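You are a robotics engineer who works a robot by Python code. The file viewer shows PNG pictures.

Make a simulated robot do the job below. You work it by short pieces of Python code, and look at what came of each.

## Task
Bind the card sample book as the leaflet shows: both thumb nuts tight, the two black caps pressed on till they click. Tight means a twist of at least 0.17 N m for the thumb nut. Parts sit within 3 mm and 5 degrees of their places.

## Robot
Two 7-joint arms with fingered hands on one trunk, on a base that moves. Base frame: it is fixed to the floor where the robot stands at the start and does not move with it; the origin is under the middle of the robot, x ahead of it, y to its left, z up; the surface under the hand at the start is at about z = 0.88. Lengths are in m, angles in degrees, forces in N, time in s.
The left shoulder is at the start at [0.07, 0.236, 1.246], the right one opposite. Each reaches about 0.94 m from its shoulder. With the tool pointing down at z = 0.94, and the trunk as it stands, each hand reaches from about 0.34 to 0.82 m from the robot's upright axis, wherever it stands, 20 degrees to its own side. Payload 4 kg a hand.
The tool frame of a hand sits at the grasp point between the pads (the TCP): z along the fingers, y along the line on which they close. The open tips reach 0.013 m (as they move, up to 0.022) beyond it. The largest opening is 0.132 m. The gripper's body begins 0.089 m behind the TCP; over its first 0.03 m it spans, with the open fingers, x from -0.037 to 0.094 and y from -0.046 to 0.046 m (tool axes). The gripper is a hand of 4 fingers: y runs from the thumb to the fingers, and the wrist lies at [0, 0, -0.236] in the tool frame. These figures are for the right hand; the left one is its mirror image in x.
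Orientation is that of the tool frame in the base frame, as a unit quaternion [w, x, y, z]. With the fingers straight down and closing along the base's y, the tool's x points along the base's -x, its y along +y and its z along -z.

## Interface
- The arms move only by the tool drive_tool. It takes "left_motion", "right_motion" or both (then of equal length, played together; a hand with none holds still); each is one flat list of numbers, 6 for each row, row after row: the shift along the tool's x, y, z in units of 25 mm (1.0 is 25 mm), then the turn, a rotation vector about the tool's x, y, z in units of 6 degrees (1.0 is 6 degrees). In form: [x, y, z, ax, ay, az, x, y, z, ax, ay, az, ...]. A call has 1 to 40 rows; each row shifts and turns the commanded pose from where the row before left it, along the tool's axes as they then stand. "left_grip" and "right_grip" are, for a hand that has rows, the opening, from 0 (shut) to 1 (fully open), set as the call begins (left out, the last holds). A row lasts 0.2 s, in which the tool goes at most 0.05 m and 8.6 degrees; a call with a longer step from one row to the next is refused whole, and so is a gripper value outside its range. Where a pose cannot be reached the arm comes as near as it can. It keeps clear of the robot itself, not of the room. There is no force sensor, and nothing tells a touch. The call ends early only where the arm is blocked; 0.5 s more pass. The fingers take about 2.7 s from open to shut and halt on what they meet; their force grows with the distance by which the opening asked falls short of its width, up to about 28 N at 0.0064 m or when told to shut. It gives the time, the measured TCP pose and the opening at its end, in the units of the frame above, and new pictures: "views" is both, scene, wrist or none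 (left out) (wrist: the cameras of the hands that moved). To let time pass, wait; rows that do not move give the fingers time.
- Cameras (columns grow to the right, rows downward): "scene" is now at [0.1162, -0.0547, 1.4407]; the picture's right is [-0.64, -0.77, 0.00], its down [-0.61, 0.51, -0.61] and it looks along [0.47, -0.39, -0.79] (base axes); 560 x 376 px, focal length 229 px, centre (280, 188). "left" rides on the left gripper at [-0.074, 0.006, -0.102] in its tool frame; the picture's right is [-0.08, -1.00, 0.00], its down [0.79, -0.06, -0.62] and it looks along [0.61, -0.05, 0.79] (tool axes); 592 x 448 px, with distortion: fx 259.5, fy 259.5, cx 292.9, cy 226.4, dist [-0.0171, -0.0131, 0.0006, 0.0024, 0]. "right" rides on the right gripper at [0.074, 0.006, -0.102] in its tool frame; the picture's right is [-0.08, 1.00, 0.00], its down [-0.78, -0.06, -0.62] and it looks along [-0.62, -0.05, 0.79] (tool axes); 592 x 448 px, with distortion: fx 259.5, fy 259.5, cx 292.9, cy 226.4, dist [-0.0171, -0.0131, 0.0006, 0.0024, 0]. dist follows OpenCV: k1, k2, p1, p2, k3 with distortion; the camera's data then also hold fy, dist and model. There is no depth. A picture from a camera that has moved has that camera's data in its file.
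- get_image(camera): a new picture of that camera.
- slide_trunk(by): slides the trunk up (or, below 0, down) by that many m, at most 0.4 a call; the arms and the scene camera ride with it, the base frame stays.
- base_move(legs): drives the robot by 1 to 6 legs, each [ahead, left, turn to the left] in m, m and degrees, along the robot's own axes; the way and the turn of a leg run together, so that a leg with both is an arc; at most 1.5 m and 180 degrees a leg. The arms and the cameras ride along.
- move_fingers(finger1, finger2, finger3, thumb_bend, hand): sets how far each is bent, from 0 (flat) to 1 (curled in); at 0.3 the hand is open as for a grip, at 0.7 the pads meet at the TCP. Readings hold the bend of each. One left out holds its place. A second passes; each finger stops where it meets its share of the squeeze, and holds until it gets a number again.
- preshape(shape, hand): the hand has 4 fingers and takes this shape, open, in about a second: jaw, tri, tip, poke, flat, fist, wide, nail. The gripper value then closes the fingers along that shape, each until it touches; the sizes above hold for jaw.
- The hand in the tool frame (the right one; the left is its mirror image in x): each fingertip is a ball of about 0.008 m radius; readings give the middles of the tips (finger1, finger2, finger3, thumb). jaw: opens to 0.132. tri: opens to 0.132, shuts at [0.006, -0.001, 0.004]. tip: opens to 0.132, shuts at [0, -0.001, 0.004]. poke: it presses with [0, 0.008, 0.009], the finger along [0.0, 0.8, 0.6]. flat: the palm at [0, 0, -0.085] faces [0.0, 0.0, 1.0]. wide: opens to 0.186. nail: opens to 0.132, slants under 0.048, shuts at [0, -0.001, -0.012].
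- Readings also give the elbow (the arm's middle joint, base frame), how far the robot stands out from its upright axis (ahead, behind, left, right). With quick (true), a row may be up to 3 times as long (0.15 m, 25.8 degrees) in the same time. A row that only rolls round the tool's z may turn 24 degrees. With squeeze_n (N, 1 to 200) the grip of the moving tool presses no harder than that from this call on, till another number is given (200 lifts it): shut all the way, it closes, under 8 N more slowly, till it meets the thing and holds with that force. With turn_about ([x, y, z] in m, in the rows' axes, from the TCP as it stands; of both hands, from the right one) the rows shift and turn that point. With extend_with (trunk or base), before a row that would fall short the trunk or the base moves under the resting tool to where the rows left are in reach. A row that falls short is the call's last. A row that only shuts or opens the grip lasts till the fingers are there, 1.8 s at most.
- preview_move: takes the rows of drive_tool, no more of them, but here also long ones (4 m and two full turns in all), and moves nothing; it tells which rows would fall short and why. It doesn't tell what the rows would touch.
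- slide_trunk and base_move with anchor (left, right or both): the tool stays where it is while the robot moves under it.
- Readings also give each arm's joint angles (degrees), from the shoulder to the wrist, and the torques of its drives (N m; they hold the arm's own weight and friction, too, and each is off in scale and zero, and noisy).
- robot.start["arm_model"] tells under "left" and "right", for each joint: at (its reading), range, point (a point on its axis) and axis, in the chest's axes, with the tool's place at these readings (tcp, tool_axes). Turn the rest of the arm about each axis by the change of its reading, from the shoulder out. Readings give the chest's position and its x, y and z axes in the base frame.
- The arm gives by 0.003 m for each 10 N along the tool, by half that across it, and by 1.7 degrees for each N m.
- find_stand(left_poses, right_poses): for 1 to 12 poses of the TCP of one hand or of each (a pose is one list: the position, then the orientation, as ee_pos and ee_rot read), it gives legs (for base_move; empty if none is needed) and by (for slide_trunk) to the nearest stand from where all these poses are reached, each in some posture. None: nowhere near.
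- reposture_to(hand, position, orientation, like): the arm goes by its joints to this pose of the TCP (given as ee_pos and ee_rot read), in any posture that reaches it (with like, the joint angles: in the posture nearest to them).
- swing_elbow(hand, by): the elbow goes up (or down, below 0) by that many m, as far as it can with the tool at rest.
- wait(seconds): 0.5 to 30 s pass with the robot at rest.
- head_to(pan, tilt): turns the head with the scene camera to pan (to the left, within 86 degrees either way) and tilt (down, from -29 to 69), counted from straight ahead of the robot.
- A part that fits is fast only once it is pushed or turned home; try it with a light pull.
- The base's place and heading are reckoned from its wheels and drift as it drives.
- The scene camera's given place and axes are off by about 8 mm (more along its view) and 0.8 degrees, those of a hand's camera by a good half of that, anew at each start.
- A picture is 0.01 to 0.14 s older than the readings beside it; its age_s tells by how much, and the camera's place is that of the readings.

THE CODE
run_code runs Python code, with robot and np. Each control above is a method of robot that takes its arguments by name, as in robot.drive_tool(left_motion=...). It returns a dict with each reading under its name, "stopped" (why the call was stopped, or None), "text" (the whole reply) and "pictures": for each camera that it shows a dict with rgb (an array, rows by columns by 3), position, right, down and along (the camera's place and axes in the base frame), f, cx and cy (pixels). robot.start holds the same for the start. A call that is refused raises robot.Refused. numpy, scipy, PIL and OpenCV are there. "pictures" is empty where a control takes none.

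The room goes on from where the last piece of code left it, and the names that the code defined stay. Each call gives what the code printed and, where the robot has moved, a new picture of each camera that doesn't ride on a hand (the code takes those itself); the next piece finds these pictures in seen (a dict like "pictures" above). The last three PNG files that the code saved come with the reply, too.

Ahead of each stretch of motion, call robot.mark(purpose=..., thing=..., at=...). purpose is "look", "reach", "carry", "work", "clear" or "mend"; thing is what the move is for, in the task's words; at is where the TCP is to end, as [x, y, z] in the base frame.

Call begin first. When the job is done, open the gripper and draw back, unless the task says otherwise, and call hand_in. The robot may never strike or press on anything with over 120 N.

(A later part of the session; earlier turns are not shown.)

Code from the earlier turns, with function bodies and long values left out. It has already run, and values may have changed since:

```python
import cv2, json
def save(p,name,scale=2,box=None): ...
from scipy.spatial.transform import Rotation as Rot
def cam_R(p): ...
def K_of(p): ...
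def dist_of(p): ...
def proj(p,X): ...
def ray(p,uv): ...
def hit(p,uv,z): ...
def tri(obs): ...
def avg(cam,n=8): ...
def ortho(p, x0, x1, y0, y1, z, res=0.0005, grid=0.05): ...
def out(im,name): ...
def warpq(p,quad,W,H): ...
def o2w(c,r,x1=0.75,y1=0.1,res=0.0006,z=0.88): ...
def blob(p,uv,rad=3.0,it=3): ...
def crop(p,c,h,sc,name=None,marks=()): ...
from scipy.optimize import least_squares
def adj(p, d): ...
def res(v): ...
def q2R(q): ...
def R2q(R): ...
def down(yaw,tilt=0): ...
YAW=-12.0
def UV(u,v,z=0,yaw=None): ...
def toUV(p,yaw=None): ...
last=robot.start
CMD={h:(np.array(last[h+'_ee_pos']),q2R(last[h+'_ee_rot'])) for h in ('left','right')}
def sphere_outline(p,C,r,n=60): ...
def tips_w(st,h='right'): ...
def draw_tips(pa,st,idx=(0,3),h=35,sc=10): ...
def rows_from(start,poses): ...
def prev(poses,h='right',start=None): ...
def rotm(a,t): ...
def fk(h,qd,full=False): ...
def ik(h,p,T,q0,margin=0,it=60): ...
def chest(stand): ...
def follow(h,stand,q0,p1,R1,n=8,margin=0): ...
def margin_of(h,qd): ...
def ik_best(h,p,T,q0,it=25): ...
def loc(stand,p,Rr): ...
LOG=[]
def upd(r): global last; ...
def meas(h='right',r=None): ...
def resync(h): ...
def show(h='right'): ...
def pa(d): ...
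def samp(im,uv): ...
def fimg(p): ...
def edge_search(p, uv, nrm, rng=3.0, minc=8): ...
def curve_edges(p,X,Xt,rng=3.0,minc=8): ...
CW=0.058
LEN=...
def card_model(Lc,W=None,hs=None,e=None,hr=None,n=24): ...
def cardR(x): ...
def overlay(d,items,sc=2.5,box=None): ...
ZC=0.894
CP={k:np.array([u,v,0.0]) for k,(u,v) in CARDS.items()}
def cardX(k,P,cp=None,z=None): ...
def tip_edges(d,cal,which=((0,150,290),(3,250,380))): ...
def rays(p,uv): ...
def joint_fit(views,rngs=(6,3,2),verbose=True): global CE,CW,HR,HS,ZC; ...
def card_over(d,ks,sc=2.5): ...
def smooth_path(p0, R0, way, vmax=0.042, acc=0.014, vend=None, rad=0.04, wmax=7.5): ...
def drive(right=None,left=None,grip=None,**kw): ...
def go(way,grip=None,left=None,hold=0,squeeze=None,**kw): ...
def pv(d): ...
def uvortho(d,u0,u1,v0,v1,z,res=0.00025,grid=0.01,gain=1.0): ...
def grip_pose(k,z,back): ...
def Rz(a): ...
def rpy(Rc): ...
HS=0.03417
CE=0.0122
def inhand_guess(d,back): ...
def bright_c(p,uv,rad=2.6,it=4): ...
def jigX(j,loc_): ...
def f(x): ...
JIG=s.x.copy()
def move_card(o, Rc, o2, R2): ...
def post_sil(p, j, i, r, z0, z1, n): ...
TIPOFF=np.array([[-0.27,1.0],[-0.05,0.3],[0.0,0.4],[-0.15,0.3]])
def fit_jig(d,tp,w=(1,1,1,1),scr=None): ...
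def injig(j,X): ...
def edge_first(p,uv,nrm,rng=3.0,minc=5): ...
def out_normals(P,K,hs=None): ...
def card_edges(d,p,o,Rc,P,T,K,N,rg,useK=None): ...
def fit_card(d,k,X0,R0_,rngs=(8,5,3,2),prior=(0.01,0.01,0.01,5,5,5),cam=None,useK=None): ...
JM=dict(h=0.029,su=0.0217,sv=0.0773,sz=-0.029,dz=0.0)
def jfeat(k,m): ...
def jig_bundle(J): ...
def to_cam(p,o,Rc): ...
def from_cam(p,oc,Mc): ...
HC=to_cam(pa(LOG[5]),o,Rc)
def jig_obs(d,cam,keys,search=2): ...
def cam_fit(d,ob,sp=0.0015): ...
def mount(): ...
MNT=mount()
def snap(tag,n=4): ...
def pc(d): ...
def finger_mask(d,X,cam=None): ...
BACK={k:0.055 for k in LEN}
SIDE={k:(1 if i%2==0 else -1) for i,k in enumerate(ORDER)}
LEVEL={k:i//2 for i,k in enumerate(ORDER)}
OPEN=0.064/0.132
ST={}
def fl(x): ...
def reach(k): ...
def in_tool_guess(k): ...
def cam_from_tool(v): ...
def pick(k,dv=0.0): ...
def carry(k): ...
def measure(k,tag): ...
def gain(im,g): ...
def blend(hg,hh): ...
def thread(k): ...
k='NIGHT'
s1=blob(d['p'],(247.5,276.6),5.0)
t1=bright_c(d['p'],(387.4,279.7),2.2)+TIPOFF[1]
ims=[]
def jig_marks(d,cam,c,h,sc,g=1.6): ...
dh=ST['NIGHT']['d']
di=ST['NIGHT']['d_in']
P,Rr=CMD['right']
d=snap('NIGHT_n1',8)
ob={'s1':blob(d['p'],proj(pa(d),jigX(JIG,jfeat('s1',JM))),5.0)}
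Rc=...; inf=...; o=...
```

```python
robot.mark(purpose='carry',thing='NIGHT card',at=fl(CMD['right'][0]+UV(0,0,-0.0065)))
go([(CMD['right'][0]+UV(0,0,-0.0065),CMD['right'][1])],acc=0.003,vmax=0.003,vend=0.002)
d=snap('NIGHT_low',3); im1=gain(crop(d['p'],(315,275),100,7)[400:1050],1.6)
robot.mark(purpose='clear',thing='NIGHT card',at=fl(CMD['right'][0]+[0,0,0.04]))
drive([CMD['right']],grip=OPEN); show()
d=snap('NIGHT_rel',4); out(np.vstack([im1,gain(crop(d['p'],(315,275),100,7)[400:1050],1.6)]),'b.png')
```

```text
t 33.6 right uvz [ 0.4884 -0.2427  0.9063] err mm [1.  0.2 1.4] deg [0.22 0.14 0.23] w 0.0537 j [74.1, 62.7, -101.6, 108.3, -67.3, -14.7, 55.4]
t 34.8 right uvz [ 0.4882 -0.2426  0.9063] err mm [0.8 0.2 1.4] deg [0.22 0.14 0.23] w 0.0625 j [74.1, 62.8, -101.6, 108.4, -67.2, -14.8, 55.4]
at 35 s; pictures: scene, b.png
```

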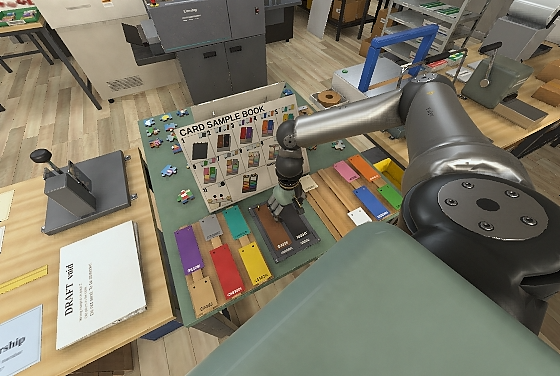

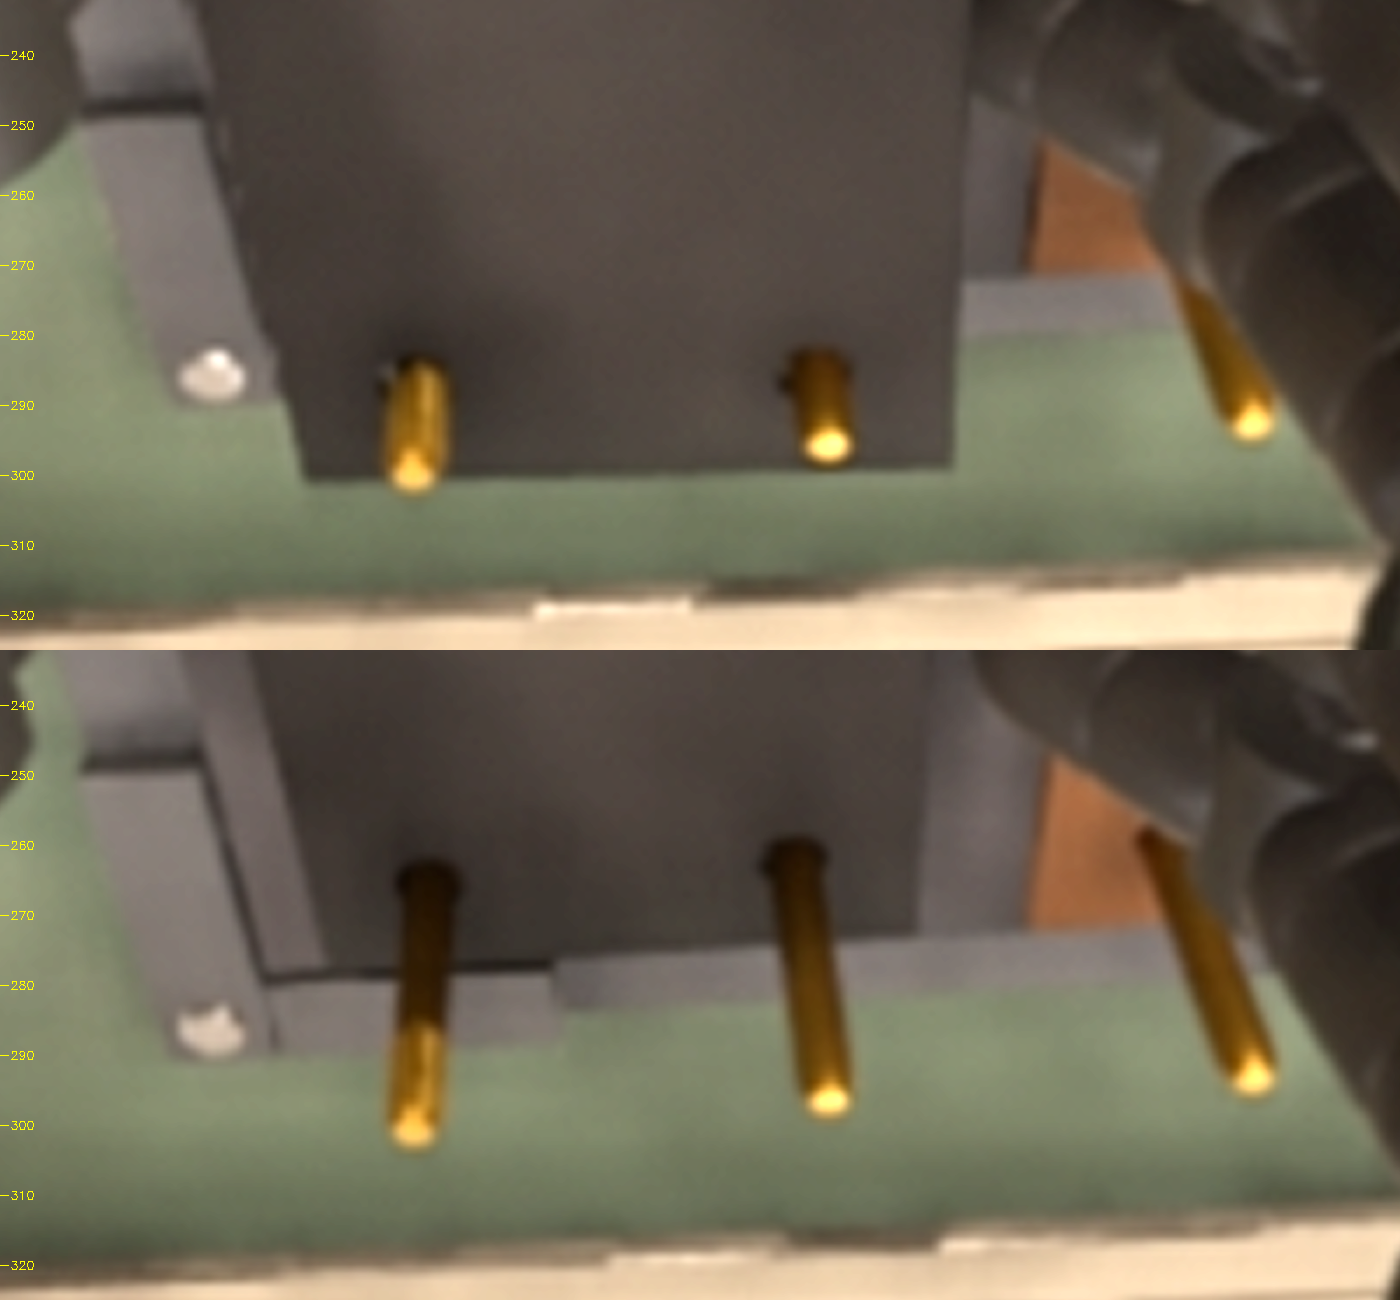

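```python
JM2=dict(mid=HS,h=0.0295,dz=0.001,su=0.0215,sv=0.0774,sz=-0.0288,sv0=0.0,rp=0.0021,rt=0.0023,rs=0.003)
def postv(m): return np.array([m['mid']/2+HS,m['mid']/2,-m['mid']/2,-m['mid']/2-HS])
def hidden_by(cam,X,cardpose,mg=0.0012,Lc=0.2):
    if cardpose is None: return np.zeros(len(X),bool)
    oo,RR=cardpose; a=RR.inv().apply(cam['position']-oo); b=RR.inv().apply(X-oo); t=a[2]/(a[2]-b[:,2]); c=a+(b-a)*t[:,None]
    return (b[:,2]<0.002)&(np.abs(c[:,1])<CW/2+mg)&(c[:,0]<CE+mg)
def jig_points(cam,m,zlow,j=None):
    # silhouette points of posts and screws: list of (name, X, tangent, outward)
    j=JIG if j is None else j; o=[]; pvv=postv(m)
    for i in range(4):
        c=jigX(j,[0,pvv[i],0]); v=c-cam['position']; v[2]=0; v/=np.linalg.norm(v); s=np.array([-v[1],v[0],0])
        zs=np.arange(-0.0015,zlow,-0.001); r=np.where((zs>-0.009)&(i in(0,3)),m['rt'],m['rp'])
        for sg in (1,-1): o.append(('p%d%s'%(i,'+-'[sg<0]),c+sg*r[:,None]*s+np.outer(zs,[0,0,1]),np.tile([0,0,1.],(len(zs),1)),np.tile(sg*s,(len(zs),1))))
    a=np.linspace(0,2*np.pi,16,endpoint=False); cir=np.c_[np.cos(a),np.sin(a),0*a]; tg=np.c_[-np.sin(a),np.cos(a),0*a]
    for i,sg in enumerate((1,-1)): o.append(('s%d'%i,jigX(j,[m['su'],m['sv0']+sg*m['sv'],m['sz']])+cir*m['rs'],tg,cir))
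    return o
def jig_edges(d,cam,cardpose,zlow,rg=2.0):
    E={}
    for nm,X,T,N in jig_points(cam,JM2,zlow):
        m=finger_mask(d,X,cam)&~hidden_by(cam,X,cardpose); idx=np.where(m)[0]
        if len(idx)==0: continue
        uv=proj(cam,X[idx]); t=proj(cam,X[idx]+T[idx]*1e-4)-uv; t/=np.linalg.norm(t,axis=1)[:,None]; n=np.stack([t[:,1],-t[:,0]],-1)
        n*=-np.sign(((proj(cam,X[idx]+N[idx]*1e-4)-uv)*n).sum(1))[:,None]
        e,ok=edge_first(d['p'],uv,n,rg,5)
        if ok.any(): E[nm]=(idx[ok],e[ok],n[ok])
    return E
def tipX(i,m): return jigX(JIG,[0,postv(m)[i],m['dz'] if i in(0,3) else 0])
def jig_tips(d,cam,cardpose):
    Tp={}
    for i in range(4):
        X=tipX(i,JM2)[None]
        if finger_mask(d,X,cam)[0] and not hidden_by(cam,X,cardpose,0.003)[0]: Tp[i]=bright_c(d['p'],proj(cam,X[0])-TIPOFF[i],2.2,6)+TIPOFF[i]
    return Tp
def rob(r): return np.sign(r)*np.sqrt(2*np.log1p(r*r/2))
def jig_res(cam,m,E,Tp,zlow,det=False):
    r={}
    for nm,X,T,N in jig_points(cam,m,zlow):
        if nm in E: idx,e,n=E[nm]; r[nm]=((proj(cam,X[idx])-e)*n).sum(1)
    for i,uv in Tp.items(): r['t%d'%i]=proj(cam,tipX(i,m))-uv
    if det: return {k_:(np.round(v,1).tolist() if k_[0]=='t' else (len(v),round(float(np.median(v)),2))) for k_,v in r.items()}
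    return np.concatenate([rob(v/np.array([0.25,0.35])) if k_[0]=='t' else rob(v/0.25)*min(1,np.sqrt(3/len(v))) for k_,v in r.items()])
byt={d['tag']:d for d in LOG}
for t in ('NIGHT_low','NIGHT_rel'):
    d=byt[t]; ob={'s1':blob(d['p'],proj(pa(d),jigX(JIG,jfeat('s1',JM))),5.0)}; ob.update(jig_obs(d,pa(d),['t1','t2','t3'])); cam_fit(d,ob)
JV=[(byt['bark_c1'],HC),(byt['bark_hov'],HC),(byt['bark_over'],HC),(byt['bark_in'],HC),(byt['bark_low'],HC),(byt['bark_rel'],None),(byt['NIGHT_hov'],ST['NIGHT']['hb']),(byt['NIGHT_rel'],None)]
def jig_bundle2(JV,its=2):
    ks=list(JM2); sg=np.array([0.001,0.0001,0.001,0.002,0.002,0.002,0.001,0.0003,0.0003,0.0005])
    for it in range(its):
        D=[]
        for d,hc in JV:
            cam=pv(d); cp=None if hc is None else from_cam(cam,*hc); zl=d.get('zl',-0.025); D.append((jig_edges(d,cam,cp,zl),jig_tips(d,cam,cp),zl))
        m0=np.array([JM2[k_] for k_ in ks]); cams=[pa(d) for d,_ in JV]
        def f(x):
            m=dict(zip(ks,x[:10])); JIG[3]=x[10]; r=[(x[:10]-m0)/sg]
            for i in range(len(JV)):
                dv=x[11+6*i:17+6*i]; r+=[jig_res(adj(cams[i],dv),m,*D[i]),dv[:3]/0.001,np.degrees(dv[3:])/0.1]
            return np.concatenate(r)
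        s=least_squares(f,np.r_[m0,JIG[3],np.concatenate([d['dv'] for d,_ in JV])],x_scale=np.r_[np.full(10,1e-3),1,np.full(6*len(JV),1e-3)],max_nfev=15); x=s.x; f(x)
        JM2.update(zip(ks,x[:10]))
        for i,(d,_) in enumerate(JV): d['dv']=x[11+6*i:17+6*i]
    print({k_:round(float(v)*1e3,2) for k_,v in JM2.items()},JIG[3])
    for (d,hc),DD in zip(JV,D):
        print(d['tag'],np.round(d['dv'][:3]*1e3,1),None if hc is None else np.round(injig(JIG,from_cam(pv(d),*hc)[0])*1e3,1),jig_res(pv(d),JM2,*DD,det=True))
jig_bundle2(JV)
```

```text
{'mid': 34.27, 'h': 29.5, 'dz': 1.06, 'su': 21.37, 'sv': 77.2, 'sz': -28.31, 'sv0': 0.08, 'rp': 2.34, 'rt': 1.99, 'rs': 2.91} 0.4036047932918188
bark_c1 [ 0.2  0.  -0.1] [-41.3   4.2  21.8] {'p0+': (24, -0.07), 'p0-': (24, -0.03), 'p3+': (24, -0.09), 'p3-': (24, -0.01), 's0': (11, 0.04), 's1': (16, 0.01), 't0': [-0.0, 0.0], 't3': [-0.4, 1.4]}
bark_hov [-0.4  0.8 -1.9] [-28.7  33.3   8.9] {'p0+': (2, -0.2), 'p0-': (2, 0.19), 'p1+': (3, 0.14), 'p1-': (2, 0.11), 'p2+': (24, -0.12), 'p2-': (24, -0.01), 'p3+': (24, 0.0), 'p3-': (24, -0.06), 's0': (16, -0.06), 't0': [-0.1, -0.1], 't1': [-0.1, -0.1], 't2': [-0.2, 0.0], 't3': [-0.0, 0.5]}
bark_over [ 0.   0.6 -0.1] [ 0.4 34.7  6.5] {'p2+': (24, -0.15), 'p2-': (23, -0.09), 's0': (16, -0.03), 't2': [-0.2, 0.0]}
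bark_in [ 0.4  0.3 -0.5] [-0.1 34.8 -6.5] {'p0+': (3, -0.35), 'p0-': (3, -0.08), 'p1+': (4, 0.83), 'p1-': (4, 0.35), 'p2+': (24, -0.04), 'p2-': (24, -0.05), 's0': (16, -0.09), 't0': [-0.0, -0.4], 't1': [-0.1, -0.2], 't2': [-0.3, 0.1]}
bark_low [1.  0.5 0.1] [ -0.1  34.9 -16. ] {'p0+': (12, -0.16), 'p0-': (13, -0.03), 'p1+': (13, -0.04), 'p1-': (13, -0.05), 'p2+': (24, -0.02), 'p2-': (24, 0.07), 's0': (16, -0.04), 't0': [-0.1, -0.2], 't1': [-0.2, -0.1], 't2': [-0.2, 0.0]}
bark_rel [0.9 0.4 0.4] None {'p0+': (24, 0.09), 'p0-': (24, -0.06), 'p1+': (24, -0.1), 'p1-': (24, 0.06), 'p2+': (24, -0.02), 'p2-': (24, 0.06), 's0': (16, 0.04), 't0': [0.0, -0.7], 't1': [-0.2, -0.1], 't2': [-0.2, 0.1]}
NIGHT_hov [-0.3  0.5  0.1] [-25.6 -33.6   8.9] {'p1+': (24, -0.02), 'p1-': (24, -0.05), 's1': (10, 0.01), 't1': [0.0, 0.0], 't3': [0.0, 0.8]}
NIGHT_rel [-0.7  1.   1.3] None {'p1+': (7, 0.04), 'p1-': (23, 0.02), 'p2+': (24, 0.01), 'p2-': (24, 0.01), 'p3+': (24, 0.02), 'p3-': (24, 0.15), 's1': (16, 0.28), 't1': [-0.0, 0.2], 't2': [-0.2, -0.2], 't3': [0.1, 0.4]}
at 35 s; pictures: none, as the robot has not moved
```

```python
def cam_fit2(d,hc,zl=-0.025,its=(3,2),tips=True,verbose=True):
    if 'dv' not in d: d['dv']=np.zeros(6)
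    base=pa(d)
    for rg in its:
        cam=pv(d); cp=None if hc is None else from_cam(cam,*hc)
        E=jig_edges(d,cam,cp,zl,rg); Tp=jig_tips(d,cam,cp) if tips else {}
        f=lambda dv: np.r_[jig_res(adj(base,dv),JM2,E,Tp,zl),dv[:3]/0.0012,np.degrees(dv[3:])/0.1]
        s=least_squares(f,d['dv'],x_scale=1e-3); d['dv']=s.x
    sd=np.sqrt(np.diag(np.linalg.inv(s.jac.T@s.jac)))[:3]*1e3
    if verbose: print('  jig',jig_res(pv(d),JM2,E,Tp,zl,True),'dv',np.round(s.x[:3]*1e3,1),'sd',np.round(sd,2))
    return E,Tp
k='NIGHT'
for t in ('NIGHT_stuck','NIGHT_n1','NIGHT_low'):
    d=byt[t]; o,Rc=from_cam(pv(d),*ST[k]['hb'])
    o,Rc,inf=fit_card(d,k,o+[0,0,0.007],Rc*Rot.from_euler('y',-7,degrees=True),rngs=(6,3,2),cam=pv(d),useK=(0,1,2),prior=(0.002,0.002,0.004,3,5,1)); h2=to_cam(pv(d),o,Rc)
    cam_fit2(d,h2); print(t,'rigid',np.round(injig(JIG,from_cam(pv(d),*ST[k]['hb'])[0])*1e3,1),'real',np.round(injig(JIG,from_cam(pv(d),*h2)[0])*1e3,1),rpy(Rc),'cmd',np.round(injig(JIG,d['cmd'][0])*1e3,1))
d=byt['NIGHT_hov']; print(np.round(injig(JIG,d['cmd'][0])*1e3,1))
d=byt['NIGHT_rel']; o,Rc,inf=fit_card(d,k,jigX(JIG,[0,-HS,-0.028]),Rz(YAW+JIG[3]),rngs=(3,2),useK=(0,1,2),cam=pv(d),prior=(.002,.002,.003,.1,.1,3)); print(np.round(injig(JIG,o)*1e3,1),rpy(Rc),inf['res'])
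```

```text
jig {'p1-': (5, 0.0), 's1': (12, 0.04)} dv [-0.4  1.2  0.1] sd [0.35 0.36 0.45]
NIGHT_stuck rigid [ -0.4 -34.2  -5.5] real [ -1.4 -34.4   1.7] [ 1.13 -6.96  0.75] cmd [-58.6 -33.2  -2.7]
  jig {'p1-': (7, -0.01), 's1': (16, 0.15), 't3': [0.2, 0.5]} dv [-0.2  0.8  0.3] sd [0.31 0.33 0.37]
NIGHT_n1 rigid [  1.3 -34.3 -10.7] real [  0.3 -34.2  -1.8] [ 2.37 -7.92  0.81] cmd [-57.4 -33.2  -6.2]
  jig {'p1-': (12, -0.08), 'p2+': (5, -0.02), 'p2-': (4, 0.1), 'p3+': (6, 0.84), 'p3-': (6, 0.82), 's1': (16, 0.31), 't1': [0.0, 0.1], 't2': [-0.2, -0.2], 't3': [0.2, 0.5]} dv [-0.7  1.2  1. ] sd [0.27 0.29 0.28]
NIGHT_low rigid [  1.5 -34.5 -15.9] real [  0.5 -34.5  -8.6] [ 2.42 -6.13  0.94] cmd [-57.4 -33.2 -12.7]
[-83.6 -32.6  12.2]
[ -0.1 -34.2 -27.5] [-0.01  0.21  0.87] 0.17
at 35 s; pictures: none, as the robot has not moved
```

```python
BIAS=np.array([0.0005,-0.0004]); SQ=11
def pick(k,dv=0.0):
    o,Rc=ST[k]['o'].copy(),ST[k]['Rc']; o[2]=0.65*o[2]+0.35*0.8950
    Rk=down(YAW+rpy(Rc)[2]); P=o-Rk.apply(in_tool_guess(k)+[0,-dv,0])
    go([(P+[0,0,0.012],Rk),(P,Rk)],acc=0.007,vend=0.004,rad=0.008)
    drive([CMD['right']],grip=0.0,squeeze_n=SQ); w=last['right_gripper_width']; print('grip',w,last['right_fingertips'])
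    d=snap(k+'_grip'); p=pc(d)
    o,Rc,inf=fit_card(d,k,ST[k]['o'],ST[k]['Rc'],rngs=(6,3,2),cam=p,prior=(0.003,0.003,0.002,2,2,2))
    ST[k]['hc']=ST[k]['hg']=to_cam(p,o,Rc); print('in tool',np.round(MNT[0]+MNT[1].apply(ST[k]['hc'][0]),4),rpy(Rc),inf['res'],inf['n'])
    return 0.051<w<0.058
def zstack(k): return -0.0295+0.0015*(LEVEL[k]+1)
def carry(k):
    p0,R0_=CMD['right']; dd=dict(p=LOG[-1]['p'],cmd=CMD['right']); o,Rc=from_cam(pc(dd),*ST[k]['hc'])
    yaw=rpy(Rc)[2]; tg=move_card(o,Rz(YAW+yaw),jigX(JIG,[-0.030,SIDE[k]*HS-0.0003,0.0075]),Rz(YAW+JIG[3]))
    robot.mark(purpose='carry',thing=k+' card',at=fl(tg[0]+UV(0.03,0,-0.02)))
    via=tg[0]+UV(-0.008,0,0.016)
    go([(np.array([p0[0],p0[1],0.948]),R0_),(via,tg[1]),tg],acc=0.010,rad=0.025,vend=0.004,hold=1)
    return measure(k,'_hov')
def measure(k,tag):
    d=snap(k+tag,6)
    o,Rc,inf=fit_card(d,k,*from_cam(pa(d),*ST[k]['hc']),rngs=(3,2),cam=pa(d),prior=(0.003,0.003,0.003,3,3,2)); hc=to_cam(pa(d),o,Rc)
    cp=from_cam(pa(d),*hc); Tp=jig_tips(d,pa(d),cp); cam_fit(d,{'t%d'%i:uv for i,uv in Tp.items()})
    E,Tp=cam_fit2(d,hc,zstack(k)+0.003)
    o,Rc=from_cam(pv(d),*hc)
    print(k,'card in jig mm',np.round(injig(JIG,o)*1e3,1),rpy(Rc),'in tool',np.round(MNT[0]+MNT[1].apply(hc[0]),4),inf['res'],inf['n'],inf['bias'])
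    ST[k].update(o=o,Rc=Rc,hc=hc,d=d)
    X=o+Rc.apply(card_model(LEN[k],n=60)[0])
    return overlay(d,[(proj(pv(d),X),(0,255,255)),(np.vstack([e for _,e,_ in E.values()]+[np.array(list(Tp.values()))]),(255,0,0))],4,(130,200,450,330))
def thread(k):
    d=ST[k]['d']; hc=blend(ST[k]['hg'],ST[k]['hc']); o,Rc=from_cam(pv(d),*hc); ST[k]['hb']=hc
    yaw=0.5*(rpy(Rc)[2]+rpy(ST[k]['Rc'])[2]); dy=np.clip(JIG[3]-yaw,-1,1)*0.7
    print('from',np.round(injig(JIG,o)*1e3,1),'yaw',yaw)
    tg=move_card(o,Rz(0),jigX(JIG,[BIAS[0],SIDE[k]*HS+BIAS[1],0.0055]),Rz(dy))
    a=smooth_path(*CMD['right'],[tg],acc=0.008,vend=0.003)
    b=[(tg[0]+[0,0,-z],tg[1]) for z in (0.0003,0.0015,0.0035,0.0055,0.008,0.0105)]
    drive(a+b); show()
    return check_in(k)
def check_in(k,tag='_in'):
    hc=ST[k]['hb']; d=snap(k+tag)
    o,Rc,inf=fit_card(d,k,*from_cam(pa(d),*hc),rngs=(12,6,3,2),cam=pa(d),useK=(0,1,2),prior=(0.002,0.002,0.004,3,5,1)); h2=to_cam(pa(d),o,Rc)
    dt=MNT[1].apply(h2[0]-hc[0]); print('card shift in tool mm',np.round(dt*1e3,1),rpy(Rc))
    ST[k]['ok']=abs(dt[2])<0.003
    try:
        cam_fit2(d,h2,zstack(k)+0.003,verbose=False); print('  rigid',np.round(injig(JIG,from_cam(pv(d),*hc)[0])*1e3,1),'real',np.round(injig(JIG,from_cam(pv(d),*h2)[0])*1e3,1))
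    except Exception as ex: print(ex)
    ST[k]['d_in']=d
    return crop(d['p'],(290,265),160,4)[380:900]
def lower_release(k):
    n_nb=LEVEL[k]+(1 if SIDE[k]<0 else 0); zt=-0.0295+0.0015*n_nb+0.0125
    dz=zt-(-0.005)
    if dz<-0.001: go([(CMD['right'][0]+UV(-0.0002,0,dz),CMD['right'][1])],acc=0.003,vmax=0.005,vend=0.003)
    robot.mark(purpose='clear',thing=k+' card',at=fl(CMD['right'][0]+[0,0,0.04]))
    drive([CMD['right']],grip=OPEN); d=snap(k+'_rel')
    try:
        cam_fit2(d,None,zstack(k)+0.003,verbose=False)
        o,Rc,inf=fit_card(d,k,jigX(JIG,[0,SIDE[k]*HS,zstack(k)]),Rz(YAW+JIG[3]),rngs=(3,2),useK=(0,1,2),cam=pv(d),prior=(.001,.001,.003,.1,.1,2)); print(k,'lies at',np.round(injig(JIG,o)*1e3,1),rpy(Rc),inf['res'],'expected z',round(zstack(k)*1e3,1))
    except Exception as ex: print(ex)
    return crop(d['p'],(290,255),160,4)[380:900]
out(reach('CHERRY'),'a.png')
```

```text
t 37.3 right uvz [0.4086 0.0144 0.9235] err mm [ 0.4 -1.1  0.5] deg [-0.1  -0.13 -0.05] w 0.0635 j [84.7, 20.6, -112.8, 110.7, -68.5, -13.3, 100.7]
CHERRY at [0.4633 0.0129 0.8931] [-0.08  0.23  0.39] expected [0.4632 0.0142 0.    ] 0.07 [56, 58, 12, 0, 12, 12] [0.0, 0.01, 0.14, None, 0.49, 0.34]
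at 37 s; pictures: scene, a.png
```

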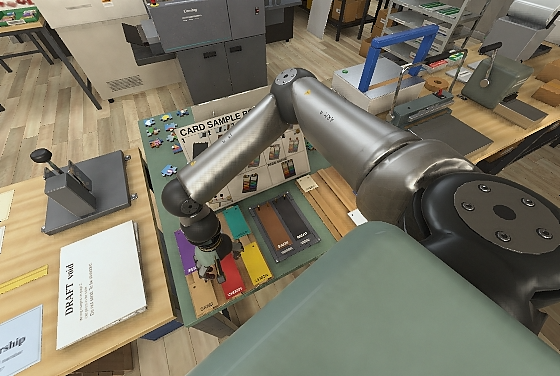

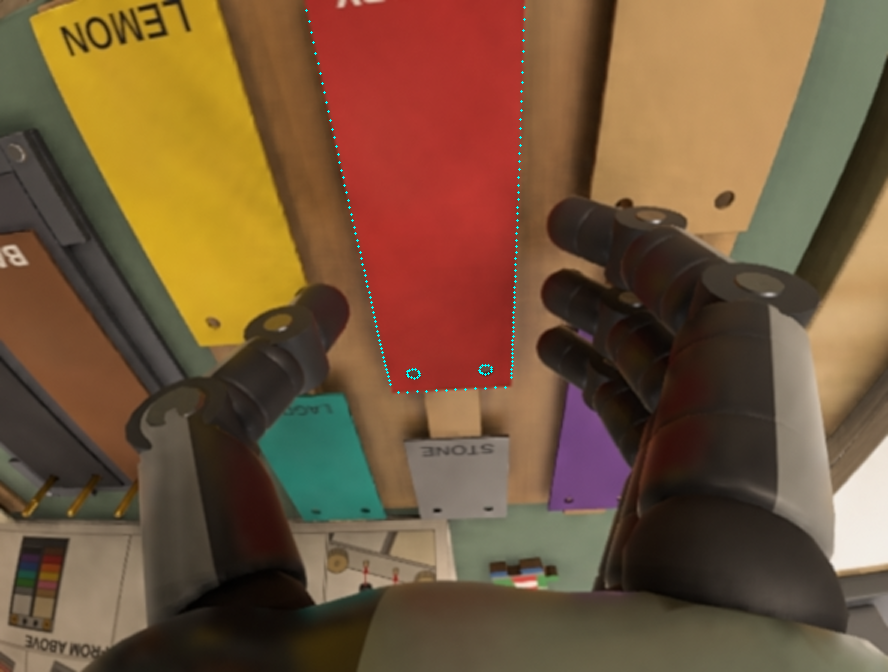

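```python
if pick('CHERRY'): out(carry('CHERRY'),'a.png')
```

```text
t 38.4 right uvz [0.4078 0.0159 0.8972] err mm [-0.5  1.9 -0.2] deg [-0.01  0.11  0.02] w 0.0637 j [82.0, 20.3, -114.1, 107.8, -66.2, -15.1, 97.4]
grip 0.0564 [[0.0231, 0.0347, 0.0046], [0.0003, 0.035, 0.0047], [-0.0231, 0.0344, 0.0045], [0.0008, -0.0388, 0.003]]
in tool [-0.0545 -0.0027  0.0034] [-0.49  0.16 -0.37] 0.08 [53, 50, 12, 0, 12, 12]
t 42.0 right uvz [ 0.46   -0.1748  0.9287] err mm [ 0.2 -0.9  0.3] deg [-0.01  0.11 -0.3 ] w 0.0532 j [89.0, 52.5, -118.1, 116.6, -64.0, -13.1, 72.2]
  jig {'p0+': (3, -0.12), 'p0-': (3, 0.12), 'p1+': (3, 0.15), 'p1-': (2, 0.08), 'p2+': (22, 0.0), 'p2-': (22, 0.01), 'p3+': (22, 0.21), 'p3-': (22, 0.79), 's0': (16, -0.04), 't0': [-0.2, -0.0], 't1': [-0.2, 0.0], 't2': [-0.2, 0.3], 't3': [0.2, 0.3]} dv [ 1.2 -0.1  0.3] sd [0.32 0.34 0.26]
CHERRY card in jig mm [-29.2  34.3   8.9] [-0.83 -0.04  1.45] in tool [-0.0544 -0.0019  0.0027] 0.08 [37, 50, 12, 0, 12, 12] [-0.0, 0.0, 0.19, None, 0.23, 0.18]
at 42 s; pictures: scene, a.png
```

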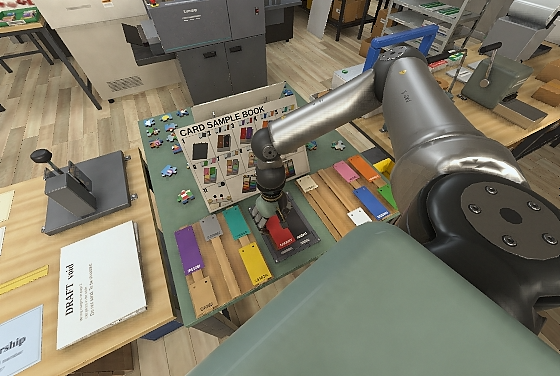

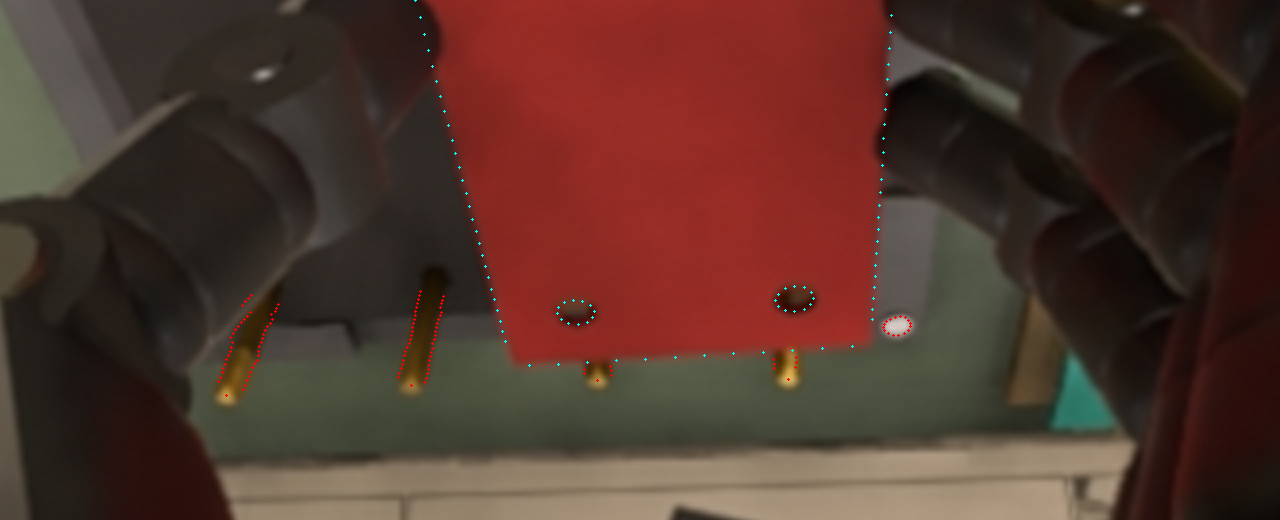

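```python
def blend(hg,hh):
    da=np.degrees(Rot.from_matrix(hg[1].T@hh[1]).as_rotvec())
    if np.linalg.norm(hg[0]-hh[0])>0.0015 or abs(da[2])>0.5: print('card settled in the grip',np.round((hh[0]-hg[0])*1e3,1),np.round(da,1)); return hh
    r=0.3*(np.linalg.norm(hg[0])+0.0002)+0.7*np.linalg.norm(hh[0]); return hh[0]/np.linalg.norm(hh[0])*r,hh[1]
def thread(k):
    d=ST[k]['d']; hc=blend(ST[k]['hg'],ST[k]['hc']); o,Rc=from_cam(pv(d),*hc); ST[k]['hb']=hc
    yaw=rpy(Rc)[2]; dy=np.clip(JIG[3]-yaw,-2,2)*0.9
    print('from',np.round(injig(JIG,o)*1e3,1),'yaw',yaw)
    tg=move_card(o,Rz(0),jigX(JIG,[BIAS[0],SIDE[k]*HS+BIAS[1],0.0055]),Rz(dy))
    a=smooth_path(*CMD['right'],[tg],acc=0.008,vend=0.003)
    b=[(tg[0]+[0,0,-z],tg[1]) for z in (0.0003,0.0015,0.0035,0.0055,0.008,0.0105)]
    drive(a+b); show()
    return check_in(k)
out(thread('CHERRY'),'a.png')
```

```text
card settled in the grip [ 0.8  0.3 -0.6] [-0.3 -0.4  1.1]
from [-29.2  34.3   8.9] yaw 1.45
t 44.5 right uvz [ 0.4886 -0.1737  0.9141] err mm [-0.9 -0.4 -0.5] deg [-0.01  0.11  0.19] w 0.0534 j [87.7, 50.0, -118.5, 109.6, -61.7, -11.3, 68.7]
card shift in tool mm [ 0.4 -0.1 -3.2] [-0.12 -2.94  0.81]
  rigid [-0.3 34.9 -6.4] real [-0.7 34.9 -3.2]
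at 44 s; pictures: scene, a.png
```

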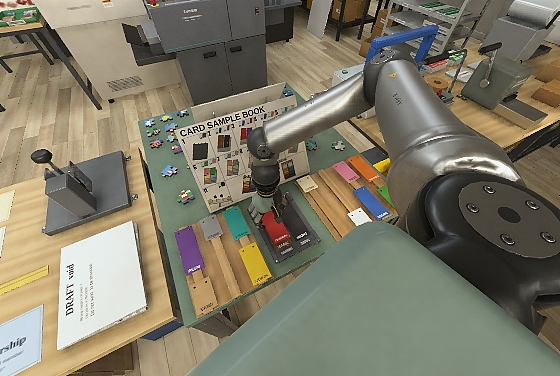

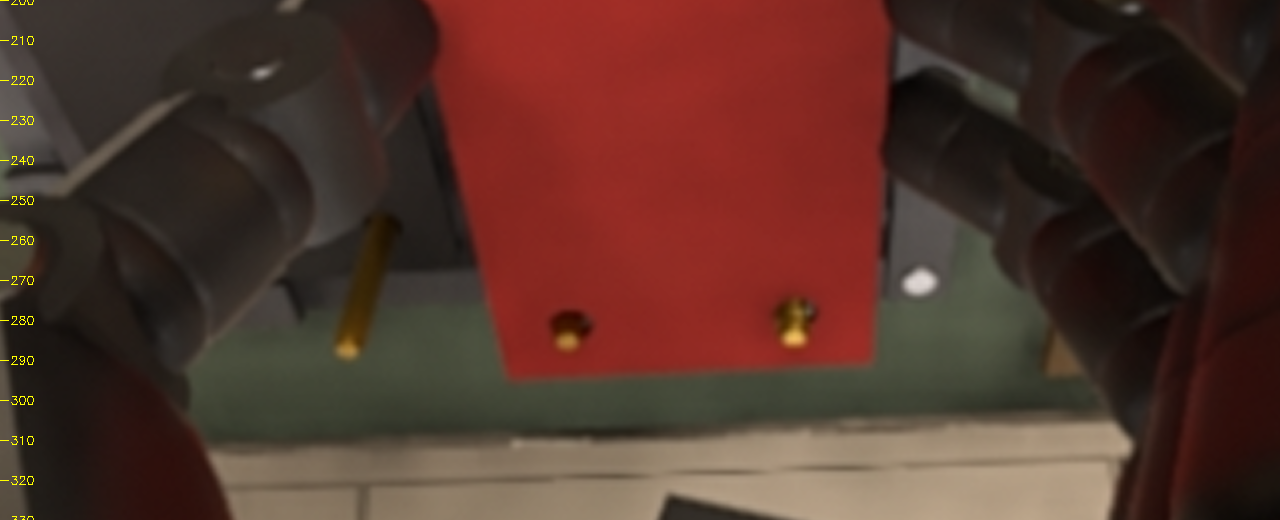

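```python
def lower_release(k):
    d=ST[k]['d_in']; rg=injig(JIG,from_cam(pv(d),*ST[k]['hb'])[0]); zt_tool=(MNT[0]+MNT[1].apply(ST[k]['hb'][0]))[2]
    n_nb=LEVEL[k]+(1 if SIDE[k]<0 else 0); zt=-0.0295+0.0015*n_nb+(0.0134-zt_tool)+0.0022
    dz=zt-np.clip(rg[2],-0.0068,-0.0035); cor=np.clip(np.array([0.0002,SIDE[k]*HS])-rg[:2],-0.001,0.001)*0.8
    print('lower',round(dz*1e3,1),np.round(cor*1e3,1))
    if dz<-0.001:
        P,Rr=CMD['right']; go([(P+UV(cor[0],cor[1],dz*0.3),Rr),(P+UV(cor[0],cor[1],dz),Rr)],acc=0.003,vmax=0.005,vend=0.003,rad=0.001)
    robot.mark(purpose='clear',thing=k+' card',at=fl(CMD['right'][0]+[0,0,0.04]))
    drive([CMD['right']],grip=OPEN); d=snap(k+'_rel')
    try:
        cam_fit2(d,None,zstack(k)+0.003,verbose=False)
        o,Rc,inf=fit_card(d,k,jigX(JIG,[0,SIDE[k]*HS,zstack(k)]),Rz(YAW+JIG[3]),rngs=(3,2),useK=(0,1,2),cam=pv(d),prior=(.001,.001,.003,.1,.1,2)); print(k,'lies at',np.round(injig(JIG,o)*1e3,1),rpy(Rc),inf['res'],'expected z',round(zstack(k)*1e3,1))
    except Exception as ex: print(ex)
    return crop(d['p'],(290,255),160,4)[380:900]
out(lower_release('CHERRY'),'b.png')
out(reach('PLUM'),'a.png')
```

```text
lower -8.7 [ 0.4 -0.6]
t 45.5 right uvz [ 0.4896 -0.1728  0.9052] err mm [-0.2  1.1 -0.7] deg [-0.01  0.11  0.19] w 0.0534 j [86.7, 49.5, -118.6, 108.4, -60.8, -11.6, 68.1]
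CHERRY lies at [ -1.2  34.3 -25.1] [-0.01  0.25  0.35] 0.07 expected z -26.5
t 50.4 right uvz [0.5342 0.099  0.9226] err mm [ 1.2  0.7 -0.4] deg [ 0.1   0.13 -0.06] w 0.0641 j [84.6, 6.8, -111.4, 74.8, -67.1, 0.3, 81.2]
PLUM at [0.5867 0.0983 0.8944] [-0.03  0.15  0.37] expected [0.588 0.097 0.   ] 0.08 [55, 57, 8, 0, 2, 4] [0.0, 0.01, -0.04, None, 1.15, 1.9]
at 50 s; pictures: scene, b.png, a.png
```

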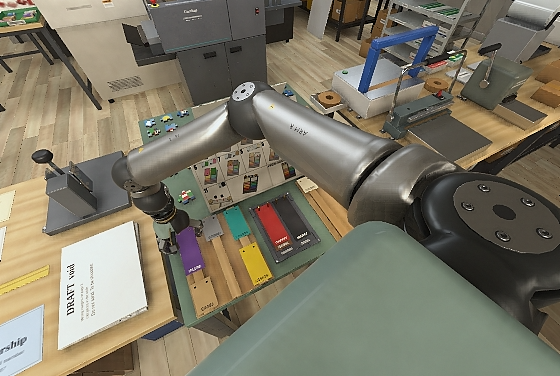

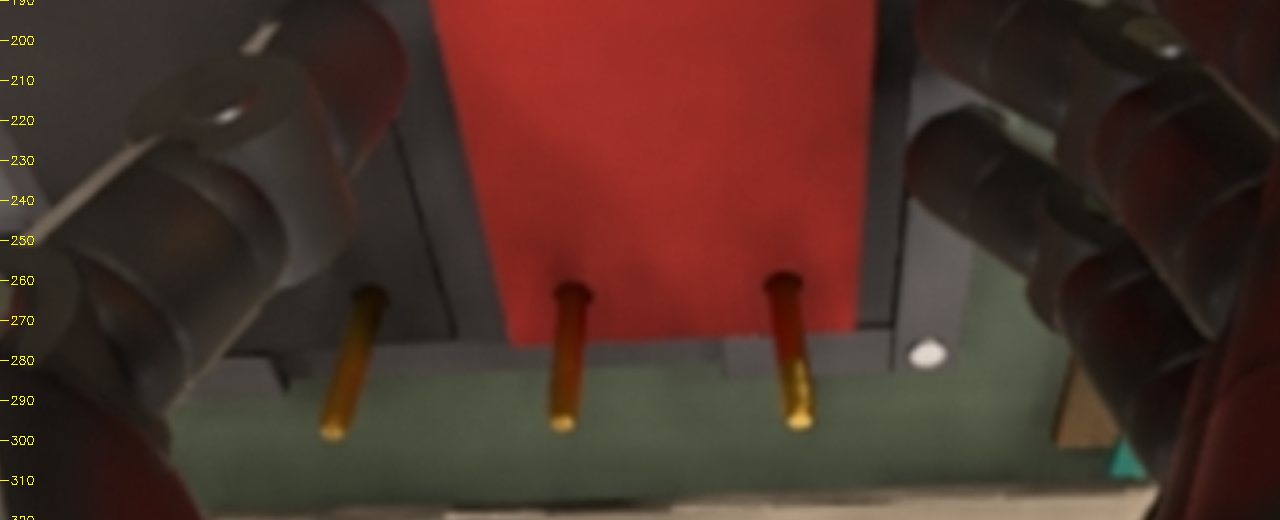

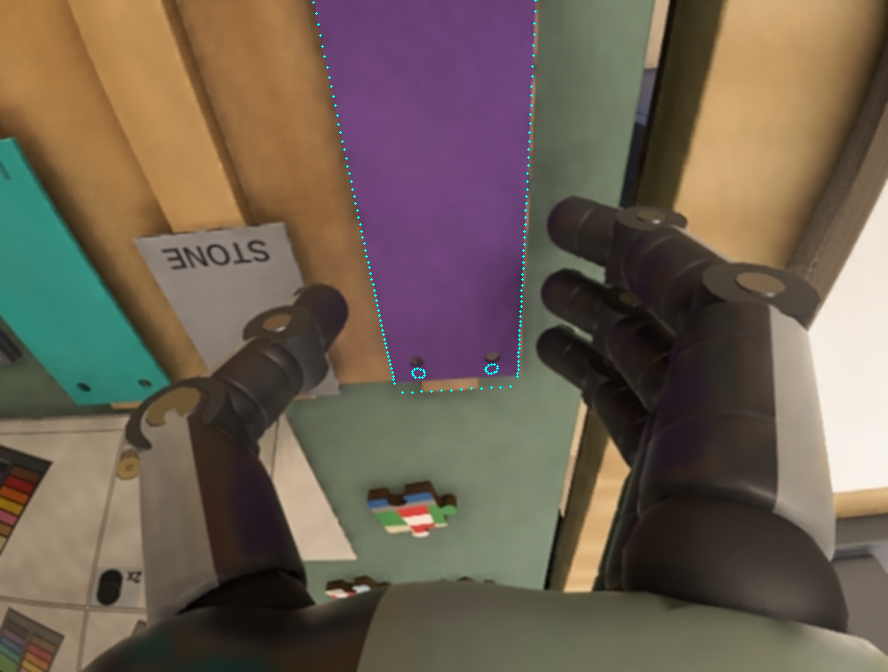

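```python
def locate(d,k):
    p=pc(d); best=None
    for du in (0,-0.004,-0.008,0.004,-0.012):
        o,Rc,inf=fit_card(d,k,UV(CP[k][0]+du,CP[k][1],ZC-0.001),Rz(YAW+CP[k][2]),rngs=(8,3,2),cam=p,prior=(0.003,0.006,0.001,0.25,0.25,3))
        sc=inf['n'][2]+inf['n'][4]+inf['n'][5]-3*sum(abs((b if b is not None else 3)-0.3) for b in inf['bias'][4:])
        if best is None or sc>best[0]: best=(sc,o,Rc,inf)
        if sc>33: break
    sc,o,Rc,inf=best
    print(k,'at',np.round(toUV(o),4),rpy(Rc),'expected',np.round(CP[k],4),inf['res'],inf['n'],inf['bias'],round(sc,1))
    ST[k]=dict(o=o,Rc=Rc,inf=inf,sc=sc)
    return overlay(d,[(proj(p,inf['X']),(0,255,255))],1.5)
def reach(k):
    P,Rk=grip_pose(k,0.923,BACK[k]); p0,R0_=CMD['right']
    robot.mark(purpose='reach',thing=k+' card',at=fl([P[0],P[1],0.899]))
    go([(np.array([p0[0],p0[1],0.952]),R0_),(np.array([P[0],P[1],0.948]),Rk),(P,Rk)],rad=0.022,vend=0.006,hold=1)
    return locate(snap(k+'_pre'),k)
def pick(k,dv=0.0):
    o,Rc=ST[k]['o'].copy(),ST[k]['Rc']; o[2]=0.65*o[2]+0.35*0.8950
    Rk=down(YAW+rpy(Rc)[2]); P=o-Rk.apply(in_tool_guess(k)+[0,-dv,-0.0003])
    go([(P+[0,0,0.012],Rk),(P,Rk)],acc=0.007,vend=0.004,rad=0.008)
    drive([CMD['right']],grip=0.0,squeeze_n=SQ); w=last['right_gripper_width']
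    if w>0.055: drive([CMD['right']]); w=last['right_gripper_width']
    print('grip',w,last['right_fingertips'])
    d=snap(k+'_grip'); p=pc(d)
    o,Rc,inf=fit_card(d,k,ST[k]['o'],ST[k]['Rc'],rngs=(6,3,2),cam=p,prior=(0.003,0.003,0.002,2,2,2))
    ST[k]['hc']=ST[k]['hg']=to_cam(p,o,Rc); print('in tool',np.round(MNT[0]+MNT[1].apply(ST[k]['hc'][0]),4),rpy(Rc),inf['res'],inf['n'])
    return 0.051<w<0.058
out(locate(LOG[-1],'PLUM'),'b.png')
if ST['PLUM']['sc']>28 and pick('PLUM'): out(carry('PLUM'),'a.png')
```

```text
PLUM at [0.5797 0.0982 0.8944] [-0.12  0.21  0.36] expected [0.588 0.097 0.   ] 0.1 [52, 54, 12, 0, 12, 12] [0.0, -0.0, 0.03, None, 0.57, 0.33] 35.1
t 51.4 right uvz [0.5242 0.0995 0.8979] err mm [-0.5  0.1 -0. ] deg [0.1  0.13 0.05] w 0.0637 j [82.6, 6.1, -112.0, 74.3, -65.9, -1.2, 81.0]
grip 0.0539 [[0.0236, 0.0344, 0.0055], [0.0001, 0.0339, 0.0053], [-0.0235, 0.0334, 0.0045], [0.0004, -0.0381, 0.0032]]
in tool [-0.0559 -0.0031  0.0028] [-0.22  0.23  0.34] 0.09 [37, 51, 12, 0, 12, 12]
t 56.5 right uvz [ 0.4584 -0.2433  0.9263] err mm [-0.5 -2.2 -1.6] deg [-0.14  0.22  0.1 ] w 0.0533 j [90.2, 63.7, -119.8, 117.4, -63.3, -13.1, 62.1]
  jig {'p1+': (22, -0.1), 'p1-': (22, 0.06), 'p2+': (7, 0.39), 'p2-': (7, -0.14), 'p3+': (6, -0.28), 'p3-': (6, 0.12), 's1': (10, 0.28), 't1': [0.2, 0.1], 't2': [-0.3, -0.0], 't3': [-0.6, 1.7]} dv [0.4 0.7 1.2] sd [0.32 0.35 0.32]
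PLUM card in jig mm [-28.4 -34.9   4.5] [-0.46  0.44  0.84] in tool [-0.0561 -0.0021  0.0026] 0.08 [35, 50, 12, 0, 12, 12] [-0.02, 0.02, 0.03, None, 0.03, 0.12]
at 56 s; pictures: scene, b.png, a.png
```

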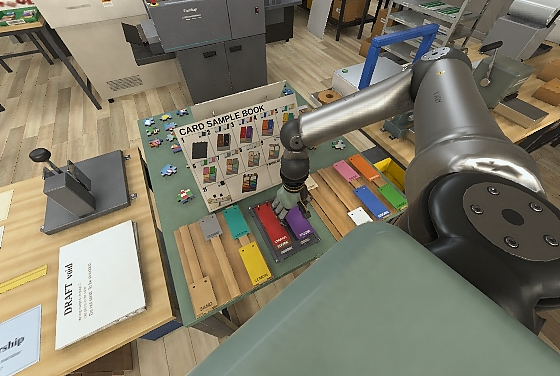

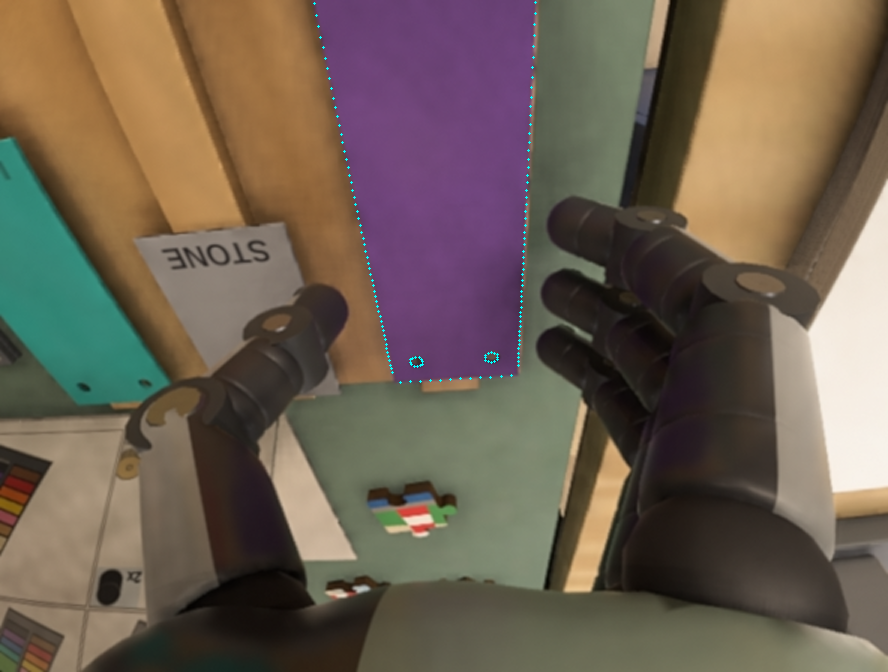

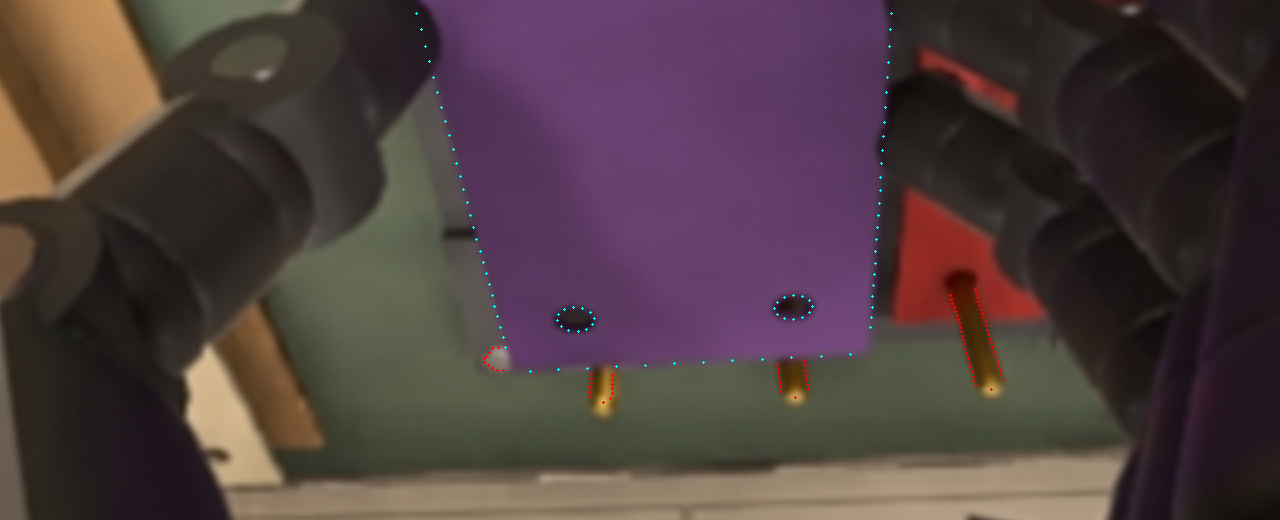

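```python
d_old=ST['PLUM']['d']
out(measure('PLUM','_hov2'),'a.png'); print(d_old['p']['position'],LOG[-1]['p']['position'],np.abs(d_old['p']['rgb'].astype(float)-LOG[-1]['p']['rgb']).max())
for d in LOG:
    if 'cmd' in d: print(d['tag'],np.round(toUV(pa(d)['position']-pc(d)['position'])*1e3,1),np.round(toUV(pv(d)['position']-pc(d)['position'])*1e3,1) if 'dv' in d else '',np.round(toUV(np.array(d['st']['right_ee_pos'])-d['cmd'][0])*1e3,1),d['st']['chest position'])
```

```text
jig {'p1+': (22, -0.13), 'p1-': (22, 0.03), 'p2+': (7, 0.35), 'p2-': (7, -0.14), 'p3+': (6, -0.31), 'p3-': (6, 0.13), 's1': (10, 0.28), 't1': [0.2, 0.1], 't2': [-0.3, -0.0], 't3': [-0.6, 1.7]} dv [0.4 0.7 1.2] sd [0.32 0.35 0.32]
PLUM card in jig mm [-28.4 -34.9   4.6] [-0.51  0.44  0.84] in tool [-0.0561 -0.0021  0.0026] 0.08 [35, 50, 12, 0, 12, 12] [-0.01, 0.01, 0.01, None, 0.04, 0.08]
[ 0.3287 -0.3133  1.0278] [ 0.3287 -0.3133  1.0278] 9.0
NIGHT_pre [ 1.4 -0.2  1.2]  [ 0.5 -0.4  0.9] [0.0027, -0.0007, 1.3883]
NIGHT_grip [-1.  -2.4  0.5]  [ 0.5 -1.   0.8] [0.003, -0.0007, 1.3883]
NIGHT_hov [ 1.2  0.  -0.1] [ 1.6 -0.3  0.2] [0.6 0.  0.5] [0.003, -0.0011, 1.3872]
NIGHT_in [ 0.7  0.1 -0.2] [ 2.2 -0.2  0.4] [0.2 0.1 0.5] [0.0035, -0.0011, 1.3871]
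NIGHT_stuck [ 0.7  0.1 -0.2] [ 1.7 -0.3  0.5] [0.2 0.1 0.5] [0.0035, -0.0011, 1.3871]
NIGHT_n1 [ 1.4 -0.2 -1.3] [ 2.2 -0.5 -1.1] [ 1.4 -0.6 -1.7] [0.0033, -0.0009, 1.3872]
NIGHT_low [1.2 0.1 0.6] [ 2.7 -0.7  0.5] [1.  0.2 1.4] [0.0034, -0.0009, 1.3872]
NIGHT_rel [0.9 0.  0.5] [ 2.4 -0.8  0.1] [0.8 0.2 1.4] [0.0033, -0.001, 1.3872]
CHERRY_pre [-0.4 -0.4  0.4]  [ 0.4 -1.1  0.5] [0.0041, 0.001, 1.3875]
CHERRY_grip [-1.   1.6  2. ]  [-0.3  2.   1.5] [0.0039, 0.0004, 1.3878]
CHERRY_hov [ 1.1 -1.4  1.4] [ 1.2 -0.1  1.1] [ 0.2 -0.9  0.3] [0.0036, -0.0003, 1.3885]
CHERRY_in [-1.1 -0.4 -0.8] [ 0.3  0.3 -0.6] [-0.9 -0.4 -0.5] [0.0043, -0.0009, 1.39]
CHERRY_rel [-0.1  0.1 -0.6] [1.1 0.6 0.2] [-0.4  1.  -0.5] [0.0041, -0.0008, 1.39]
PLUM_pre [ 0.2 -1.2  0.1]  [ 1.2  0.7 -0.4] [0.0062, 0.0018, 1.3925]
PLUM_grip [-1.1 -0.6 -0.4]  [-0.7 -0.1 -0. ] [0.0048, 0.001, 1.3852]
PLUM_hov [ 0.5 -1.9 -2.2] [ 1.8 -1.6 -2.7] [-0.5 -2.2 -1.6] [0.0042, -0.001, 1.3842]
PLUM_hov2 [ 0.5 -1.9 -2.2] [ 1.8 -1.6 -2.7] [-0.5 -2.2 -1.6] [0.0042, -0.001, 1.3842]
at 56 s; pictures: a.png
```

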